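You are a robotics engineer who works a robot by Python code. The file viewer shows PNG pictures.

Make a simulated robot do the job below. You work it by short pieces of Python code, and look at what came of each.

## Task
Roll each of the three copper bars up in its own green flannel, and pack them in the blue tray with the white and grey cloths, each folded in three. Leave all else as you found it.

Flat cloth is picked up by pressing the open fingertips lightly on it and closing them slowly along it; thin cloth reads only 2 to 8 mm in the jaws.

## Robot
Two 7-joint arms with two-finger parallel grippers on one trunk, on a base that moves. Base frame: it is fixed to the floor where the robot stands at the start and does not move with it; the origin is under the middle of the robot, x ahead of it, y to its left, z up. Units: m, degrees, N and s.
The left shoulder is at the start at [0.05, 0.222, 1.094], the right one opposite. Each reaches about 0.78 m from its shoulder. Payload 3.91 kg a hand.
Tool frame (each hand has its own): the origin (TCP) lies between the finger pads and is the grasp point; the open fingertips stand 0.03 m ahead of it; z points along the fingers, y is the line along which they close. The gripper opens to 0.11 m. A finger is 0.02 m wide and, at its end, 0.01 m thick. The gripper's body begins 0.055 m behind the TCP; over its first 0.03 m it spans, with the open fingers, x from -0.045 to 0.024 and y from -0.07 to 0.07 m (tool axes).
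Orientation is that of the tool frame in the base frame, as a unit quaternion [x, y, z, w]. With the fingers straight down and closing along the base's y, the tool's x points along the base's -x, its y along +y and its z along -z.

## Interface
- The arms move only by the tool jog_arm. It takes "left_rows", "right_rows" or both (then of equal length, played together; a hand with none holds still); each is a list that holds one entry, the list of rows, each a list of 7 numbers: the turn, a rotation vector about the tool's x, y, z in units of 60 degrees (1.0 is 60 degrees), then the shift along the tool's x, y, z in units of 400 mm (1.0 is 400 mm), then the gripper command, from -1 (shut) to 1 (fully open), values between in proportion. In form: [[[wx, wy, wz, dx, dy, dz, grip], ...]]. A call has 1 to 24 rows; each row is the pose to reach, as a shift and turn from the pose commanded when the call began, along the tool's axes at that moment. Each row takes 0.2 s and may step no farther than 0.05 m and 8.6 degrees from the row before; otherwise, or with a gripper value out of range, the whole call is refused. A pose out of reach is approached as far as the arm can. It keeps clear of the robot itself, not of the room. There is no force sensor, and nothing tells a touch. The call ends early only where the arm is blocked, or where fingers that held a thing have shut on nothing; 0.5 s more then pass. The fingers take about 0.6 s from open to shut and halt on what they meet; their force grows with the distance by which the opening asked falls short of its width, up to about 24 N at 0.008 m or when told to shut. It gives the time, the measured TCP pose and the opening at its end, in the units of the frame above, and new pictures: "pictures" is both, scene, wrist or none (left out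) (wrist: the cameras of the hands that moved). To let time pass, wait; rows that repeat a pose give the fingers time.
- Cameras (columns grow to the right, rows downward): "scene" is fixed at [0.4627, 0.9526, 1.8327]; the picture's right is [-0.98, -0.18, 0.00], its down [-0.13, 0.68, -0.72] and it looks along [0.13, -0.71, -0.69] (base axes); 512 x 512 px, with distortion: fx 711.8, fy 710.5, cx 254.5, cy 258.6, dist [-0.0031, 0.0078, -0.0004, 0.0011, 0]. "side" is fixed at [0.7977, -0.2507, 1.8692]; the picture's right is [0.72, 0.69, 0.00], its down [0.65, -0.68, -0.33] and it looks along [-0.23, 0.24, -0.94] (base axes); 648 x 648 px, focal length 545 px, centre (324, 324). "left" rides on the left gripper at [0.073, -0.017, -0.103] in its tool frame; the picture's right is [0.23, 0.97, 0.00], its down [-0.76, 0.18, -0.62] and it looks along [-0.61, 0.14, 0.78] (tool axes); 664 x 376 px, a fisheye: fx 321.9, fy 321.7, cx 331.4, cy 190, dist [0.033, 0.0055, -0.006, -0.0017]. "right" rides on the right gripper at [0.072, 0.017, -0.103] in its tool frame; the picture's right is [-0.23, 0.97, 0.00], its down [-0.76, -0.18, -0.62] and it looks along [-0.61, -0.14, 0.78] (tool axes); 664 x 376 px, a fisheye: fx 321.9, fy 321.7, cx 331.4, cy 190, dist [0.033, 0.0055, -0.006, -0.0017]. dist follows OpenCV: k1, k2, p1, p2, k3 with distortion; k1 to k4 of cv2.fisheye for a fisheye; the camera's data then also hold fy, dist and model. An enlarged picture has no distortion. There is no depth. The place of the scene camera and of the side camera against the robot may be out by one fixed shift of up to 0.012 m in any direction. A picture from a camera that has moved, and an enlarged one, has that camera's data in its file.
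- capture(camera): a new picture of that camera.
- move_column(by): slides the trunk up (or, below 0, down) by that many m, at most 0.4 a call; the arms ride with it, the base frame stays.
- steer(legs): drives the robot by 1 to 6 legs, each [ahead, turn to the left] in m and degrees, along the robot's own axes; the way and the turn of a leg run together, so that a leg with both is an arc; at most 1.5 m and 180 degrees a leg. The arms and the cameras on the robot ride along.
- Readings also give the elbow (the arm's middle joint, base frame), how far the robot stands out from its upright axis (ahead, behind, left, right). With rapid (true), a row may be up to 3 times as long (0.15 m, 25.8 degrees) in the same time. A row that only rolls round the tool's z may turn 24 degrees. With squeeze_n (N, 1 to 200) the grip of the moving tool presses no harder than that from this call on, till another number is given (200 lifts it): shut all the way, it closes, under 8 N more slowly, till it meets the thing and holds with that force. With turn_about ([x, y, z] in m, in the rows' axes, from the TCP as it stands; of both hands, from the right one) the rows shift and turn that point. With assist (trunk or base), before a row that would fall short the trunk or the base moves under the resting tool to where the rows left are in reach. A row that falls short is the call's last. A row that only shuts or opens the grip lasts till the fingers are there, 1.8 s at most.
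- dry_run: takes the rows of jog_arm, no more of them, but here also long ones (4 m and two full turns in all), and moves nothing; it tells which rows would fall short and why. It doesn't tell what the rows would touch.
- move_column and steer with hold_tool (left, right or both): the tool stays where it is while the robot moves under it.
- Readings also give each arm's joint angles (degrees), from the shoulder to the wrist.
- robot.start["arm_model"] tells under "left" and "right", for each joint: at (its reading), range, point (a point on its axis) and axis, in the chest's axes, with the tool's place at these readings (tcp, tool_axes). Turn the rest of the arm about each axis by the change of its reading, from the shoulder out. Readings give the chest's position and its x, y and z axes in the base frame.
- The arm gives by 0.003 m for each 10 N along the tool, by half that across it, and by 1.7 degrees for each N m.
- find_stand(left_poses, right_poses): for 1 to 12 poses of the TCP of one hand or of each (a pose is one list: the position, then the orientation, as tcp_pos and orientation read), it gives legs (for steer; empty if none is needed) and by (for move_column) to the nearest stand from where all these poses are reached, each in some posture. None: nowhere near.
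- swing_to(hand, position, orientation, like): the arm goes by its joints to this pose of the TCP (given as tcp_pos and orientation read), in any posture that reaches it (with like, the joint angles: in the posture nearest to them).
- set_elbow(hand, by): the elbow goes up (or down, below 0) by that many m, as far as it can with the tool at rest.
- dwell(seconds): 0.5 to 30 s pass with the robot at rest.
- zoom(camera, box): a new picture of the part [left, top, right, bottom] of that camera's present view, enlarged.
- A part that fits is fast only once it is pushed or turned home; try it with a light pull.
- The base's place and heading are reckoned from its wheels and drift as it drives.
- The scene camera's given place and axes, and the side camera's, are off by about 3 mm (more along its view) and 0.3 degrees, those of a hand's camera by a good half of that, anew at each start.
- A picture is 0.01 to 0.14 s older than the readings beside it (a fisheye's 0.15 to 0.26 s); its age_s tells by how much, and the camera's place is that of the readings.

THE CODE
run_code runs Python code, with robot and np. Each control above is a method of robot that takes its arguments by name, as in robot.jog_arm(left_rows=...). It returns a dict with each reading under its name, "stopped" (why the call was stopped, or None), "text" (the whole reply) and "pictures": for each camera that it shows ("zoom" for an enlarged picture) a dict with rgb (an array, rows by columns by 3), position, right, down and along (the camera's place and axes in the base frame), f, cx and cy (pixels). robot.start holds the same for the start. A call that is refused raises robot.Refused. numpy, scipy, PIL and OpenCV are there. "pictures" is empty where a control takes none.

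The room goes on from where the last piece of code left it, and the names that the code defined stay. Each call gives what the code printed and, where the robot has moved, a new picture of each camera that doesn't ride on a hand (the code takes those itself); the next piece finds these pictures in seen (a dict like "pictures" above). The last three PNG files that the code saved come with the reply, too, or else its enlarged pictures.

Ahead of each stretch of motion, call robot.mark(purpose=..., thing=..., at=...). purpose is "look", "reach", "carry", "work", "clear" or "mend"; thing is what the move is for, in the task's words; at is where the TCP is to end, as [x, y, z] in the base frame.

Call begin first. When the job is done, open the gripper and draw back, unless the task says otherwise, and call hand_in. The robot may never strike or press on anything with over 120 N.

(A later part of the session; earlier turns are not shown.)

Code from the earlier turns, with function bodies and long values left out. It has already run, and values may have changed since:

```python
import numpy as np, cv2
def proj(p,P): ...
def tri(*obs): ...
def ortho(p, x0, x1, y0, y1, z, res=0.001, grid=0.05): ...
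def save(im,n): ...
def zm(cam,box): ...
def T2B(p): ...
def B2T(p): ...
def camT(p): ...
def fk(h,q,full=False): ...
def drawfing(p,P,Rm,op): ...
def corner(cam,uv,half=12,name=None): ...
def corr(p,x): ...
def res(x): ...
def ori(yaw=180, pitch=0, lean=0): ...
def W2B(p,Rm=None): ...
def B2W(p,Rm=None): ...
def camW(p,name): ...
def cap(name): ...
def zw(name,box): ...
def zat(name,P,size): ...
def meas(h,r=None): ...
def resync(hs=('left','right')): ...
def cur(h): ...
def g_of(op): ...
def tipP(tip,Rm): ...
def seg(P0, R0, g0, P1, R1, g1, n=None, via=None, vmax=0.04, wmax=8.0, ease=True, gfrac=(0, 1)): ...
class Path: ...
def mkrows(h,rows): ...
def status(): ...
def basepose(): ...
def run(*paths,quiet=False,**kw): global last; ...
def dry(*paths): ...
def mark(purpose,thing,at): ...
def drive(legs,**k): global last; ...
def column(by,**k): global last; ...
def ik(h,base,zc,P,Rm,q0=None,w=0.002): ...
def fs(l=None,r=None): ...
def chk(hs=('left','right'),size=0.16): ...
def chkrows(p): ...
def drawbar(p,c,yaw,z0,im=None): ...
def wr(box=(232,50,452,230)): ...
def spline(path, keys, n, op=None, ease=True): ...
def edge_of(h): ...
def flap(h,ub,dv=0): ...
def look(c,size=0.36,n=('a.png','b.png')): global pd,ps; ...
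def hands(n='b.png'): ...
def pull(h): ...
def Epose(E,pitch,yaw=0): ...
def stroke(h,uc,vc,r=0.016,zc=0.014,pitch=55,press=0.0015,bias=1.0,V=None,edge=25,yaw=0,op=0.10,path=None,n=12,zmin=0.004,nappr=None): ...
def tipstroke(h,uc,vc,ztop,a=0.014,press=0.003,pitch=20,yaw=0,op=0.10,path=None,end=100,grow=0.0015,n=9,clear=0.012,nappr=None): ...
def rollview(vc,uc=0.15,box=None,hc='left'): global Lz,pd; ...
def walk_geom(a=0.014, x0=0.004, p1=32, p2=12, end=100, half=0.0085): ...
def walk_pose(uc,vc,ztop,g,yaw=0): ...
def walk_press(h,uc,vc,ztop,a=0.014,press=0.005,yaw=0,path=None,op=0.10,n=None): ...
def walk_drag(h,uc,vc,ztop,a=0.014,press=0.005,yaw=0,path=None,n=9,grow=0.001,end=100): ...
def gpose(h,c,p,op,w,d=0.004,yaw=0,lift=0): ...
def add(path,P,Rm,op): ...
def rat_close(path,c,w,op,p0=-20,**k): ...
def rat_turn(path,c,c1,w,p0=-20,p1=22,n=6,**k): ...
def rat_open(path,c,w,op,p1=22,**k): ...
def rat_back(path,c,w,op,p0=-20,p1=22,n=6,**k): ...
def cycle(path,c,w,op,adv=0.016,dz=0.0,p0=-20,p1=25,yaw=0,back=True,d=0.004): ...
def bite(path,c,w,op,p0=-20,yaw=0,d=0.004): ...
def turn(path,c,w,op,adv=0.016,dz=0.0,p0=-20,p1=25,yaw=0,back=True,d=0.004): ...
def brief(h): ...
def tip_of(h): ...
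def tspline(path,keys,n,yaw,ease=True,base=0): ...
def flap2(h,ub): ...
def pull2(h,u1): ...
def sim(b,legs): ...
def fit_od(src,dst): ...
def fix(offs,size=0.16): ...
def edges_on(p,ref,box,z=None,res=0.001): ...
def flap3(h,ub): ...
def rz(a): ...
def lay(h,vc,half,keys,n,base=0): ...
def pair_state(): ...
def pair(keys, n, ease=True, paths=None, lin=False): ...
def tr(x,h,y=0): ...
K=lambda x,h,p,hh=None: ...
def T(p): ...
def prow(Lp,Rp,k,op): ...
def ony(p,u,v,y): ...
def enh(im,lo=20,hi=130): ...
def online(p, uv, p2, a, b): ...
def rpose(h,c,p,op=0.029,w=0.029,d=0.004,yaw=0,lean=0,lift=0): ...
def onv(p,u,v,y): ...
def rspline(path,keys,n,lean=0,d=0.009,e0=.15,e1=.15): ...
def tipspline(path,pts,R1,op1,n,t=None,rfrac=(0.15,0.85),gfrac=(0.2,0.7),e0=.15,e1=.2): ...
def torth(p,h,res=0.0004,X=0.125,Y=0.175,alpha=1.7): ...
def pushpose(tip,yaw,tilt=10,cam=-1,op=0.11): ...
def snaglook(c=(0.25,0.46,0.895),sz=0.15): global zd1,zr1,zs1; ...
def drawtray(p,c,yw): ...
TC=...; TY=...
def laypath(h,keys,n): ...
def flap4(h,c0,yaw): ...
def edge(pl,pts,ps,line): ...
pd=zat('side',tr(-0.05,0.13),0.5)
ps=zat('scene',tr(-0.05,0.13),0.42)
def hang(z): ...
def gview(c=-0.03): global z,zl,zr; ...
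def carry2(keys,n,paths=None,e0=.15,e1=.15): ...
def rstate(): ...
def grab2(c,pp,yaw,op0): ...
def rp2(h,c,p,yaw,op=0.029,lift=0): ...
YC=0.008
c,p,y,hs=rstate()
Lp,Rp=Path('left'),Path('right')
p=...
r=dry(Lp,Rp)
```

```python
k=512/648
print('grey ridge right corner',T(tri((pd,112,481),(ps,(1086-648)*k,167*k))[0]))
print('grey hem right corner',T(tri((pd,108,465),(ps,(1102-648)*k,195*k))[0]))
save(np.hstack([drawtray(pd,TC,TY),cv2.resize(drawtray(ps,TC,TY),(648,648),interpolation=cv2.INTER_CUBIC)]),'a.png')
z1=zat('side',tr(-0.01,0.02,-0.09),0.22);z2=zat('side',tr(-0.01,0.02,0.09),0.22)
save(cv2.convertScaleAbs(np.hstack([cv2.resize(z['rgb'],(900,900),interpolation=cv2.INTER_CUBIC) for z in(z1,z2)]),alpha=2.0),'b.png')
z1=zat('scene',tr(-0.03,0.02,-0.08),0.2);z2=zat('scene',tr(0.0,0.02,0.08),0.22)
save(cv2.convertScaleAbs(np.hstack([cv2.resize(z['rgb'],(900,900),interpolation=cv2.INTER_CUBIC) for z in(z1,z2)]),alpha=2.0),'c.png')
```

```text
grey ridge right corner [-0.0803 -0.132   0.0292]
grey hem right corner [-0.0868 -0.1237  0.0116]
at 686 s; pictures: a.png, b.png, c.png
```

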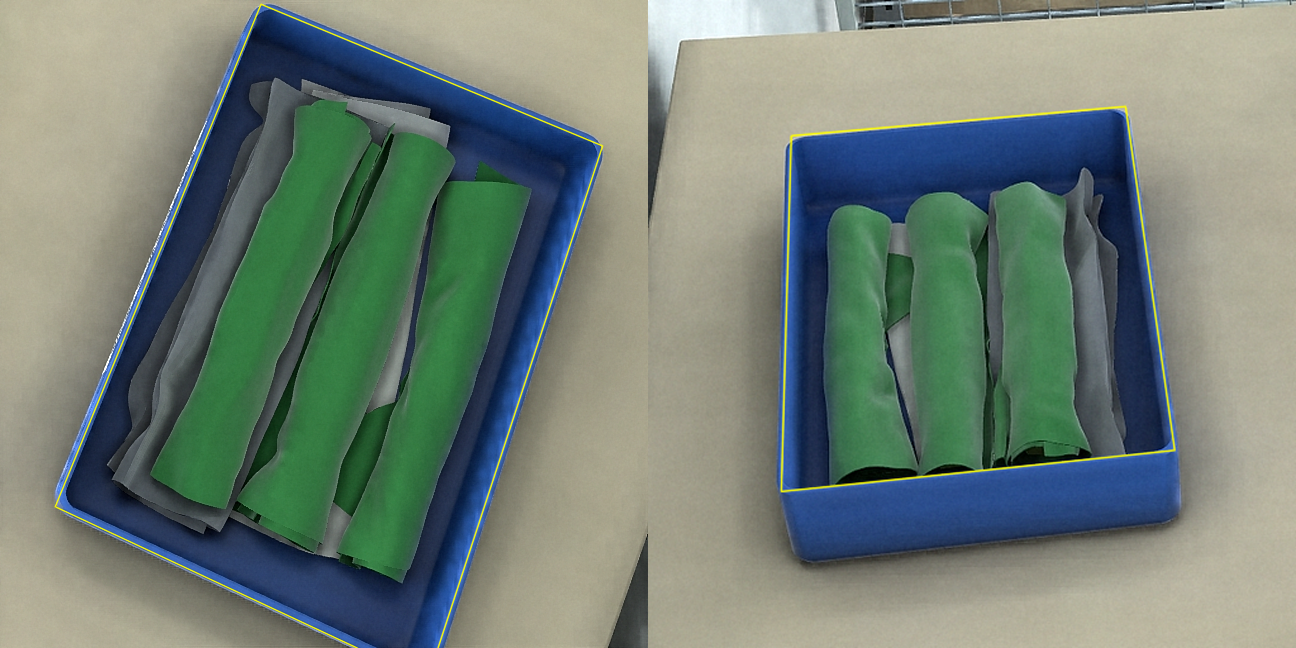

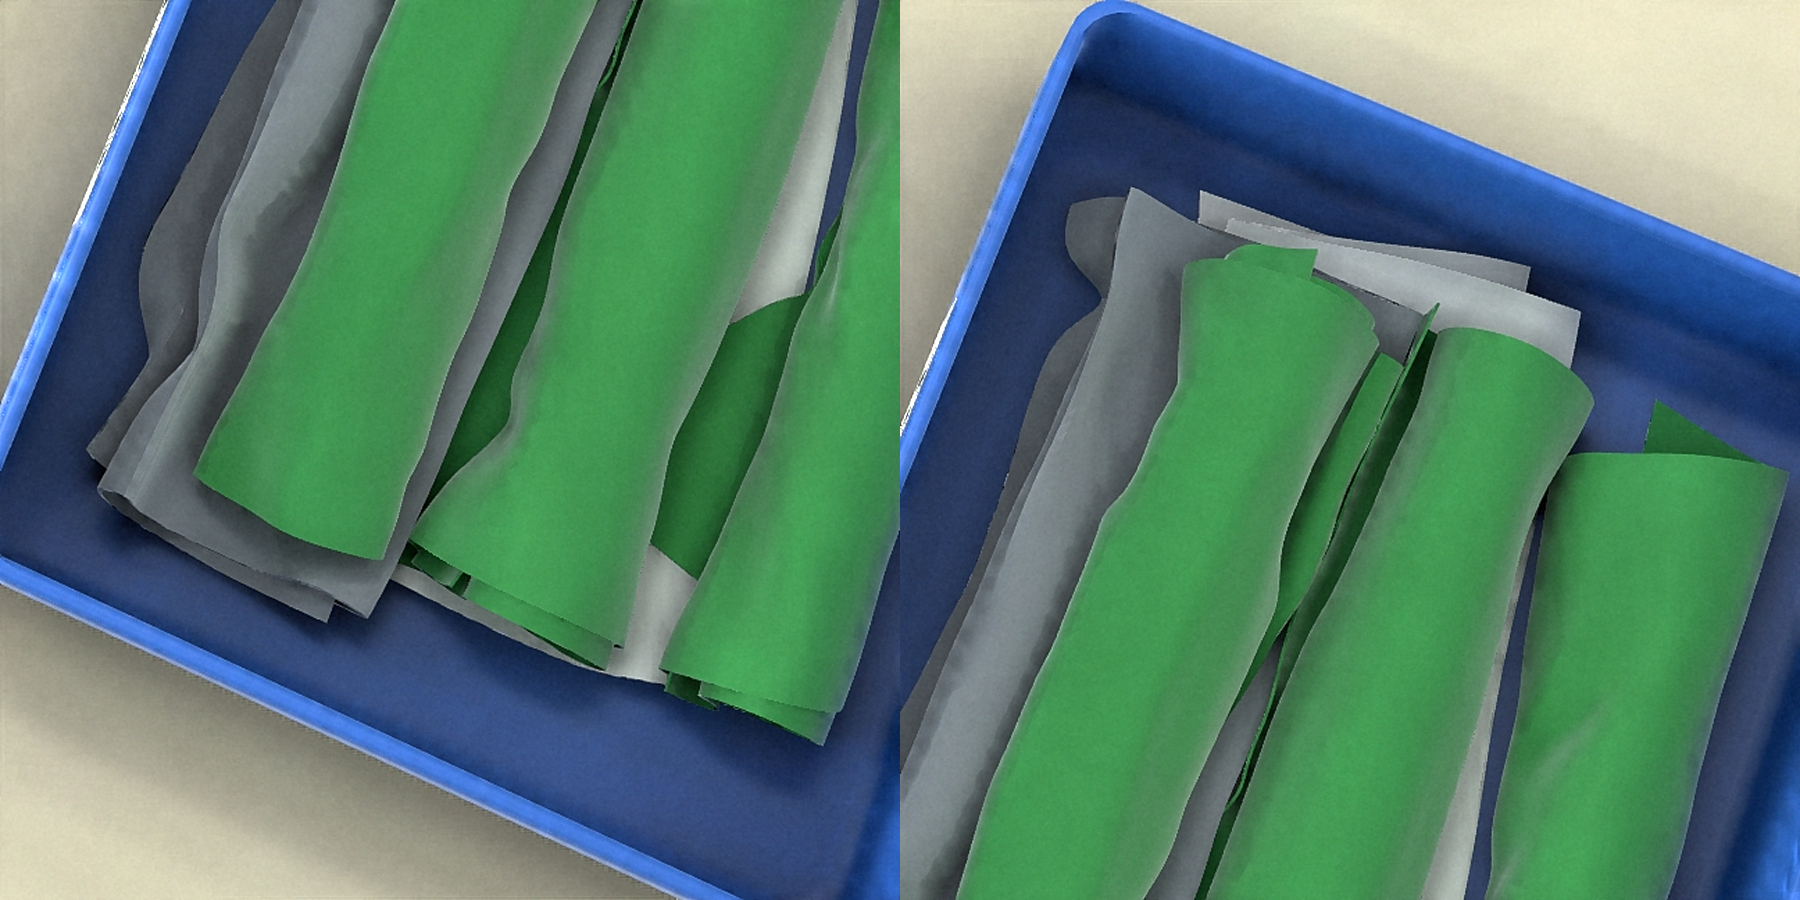

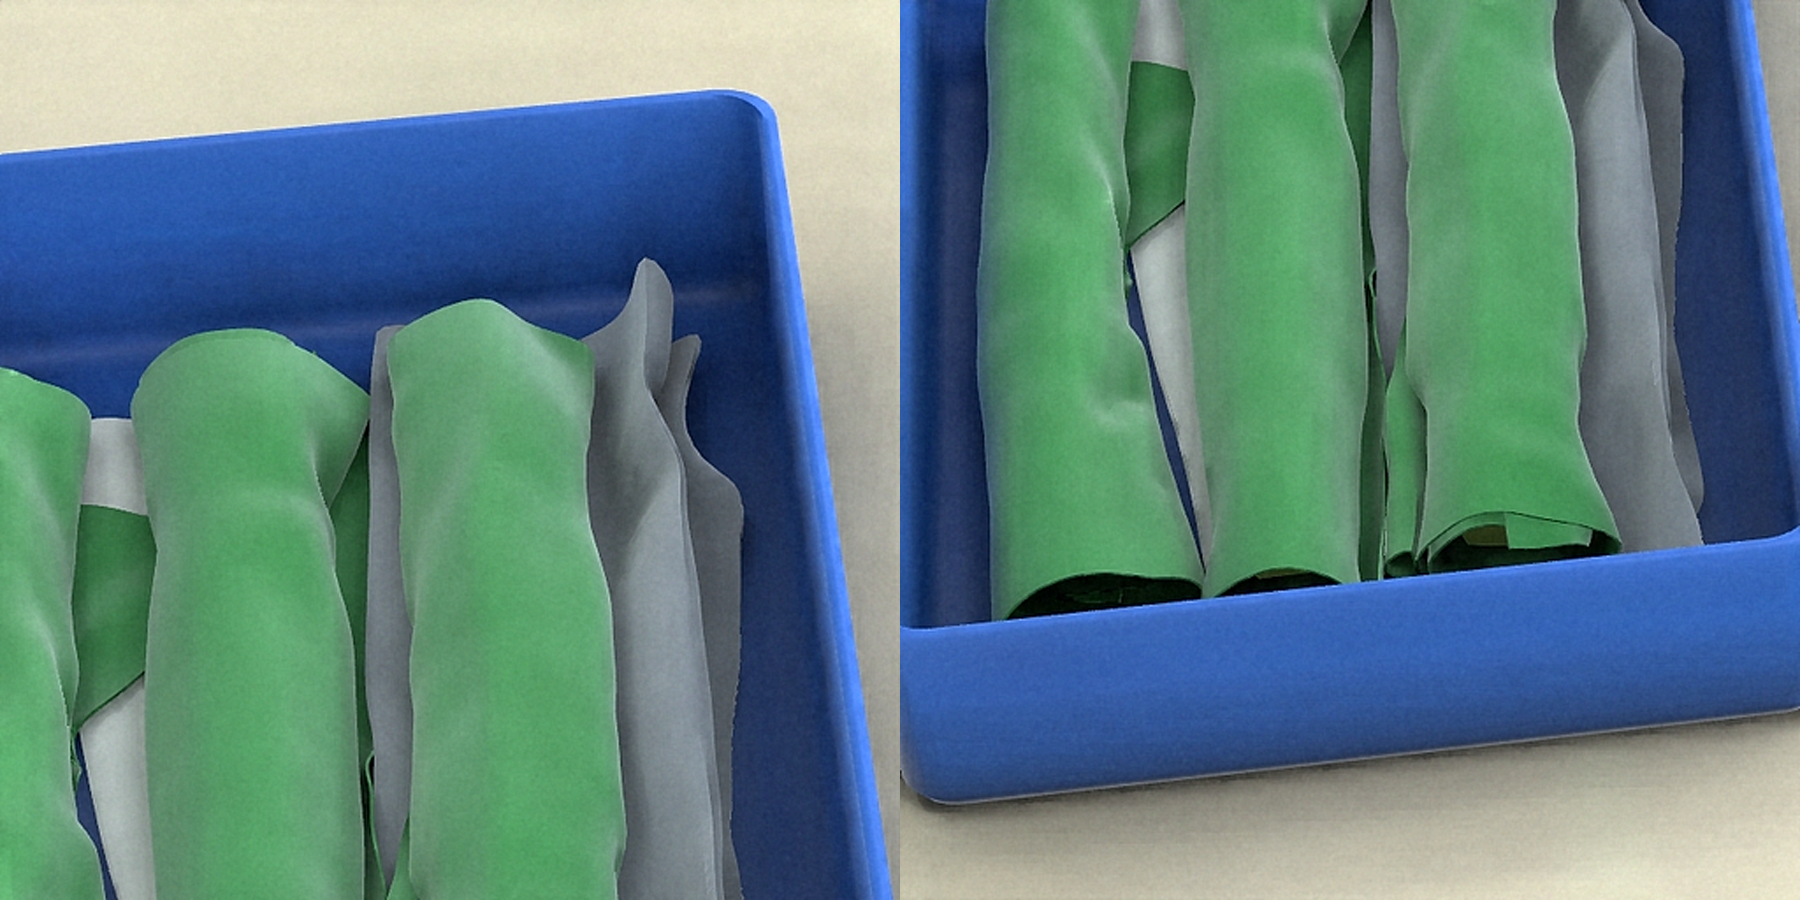

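Request:
hand_in()

```text
Handed in.
```

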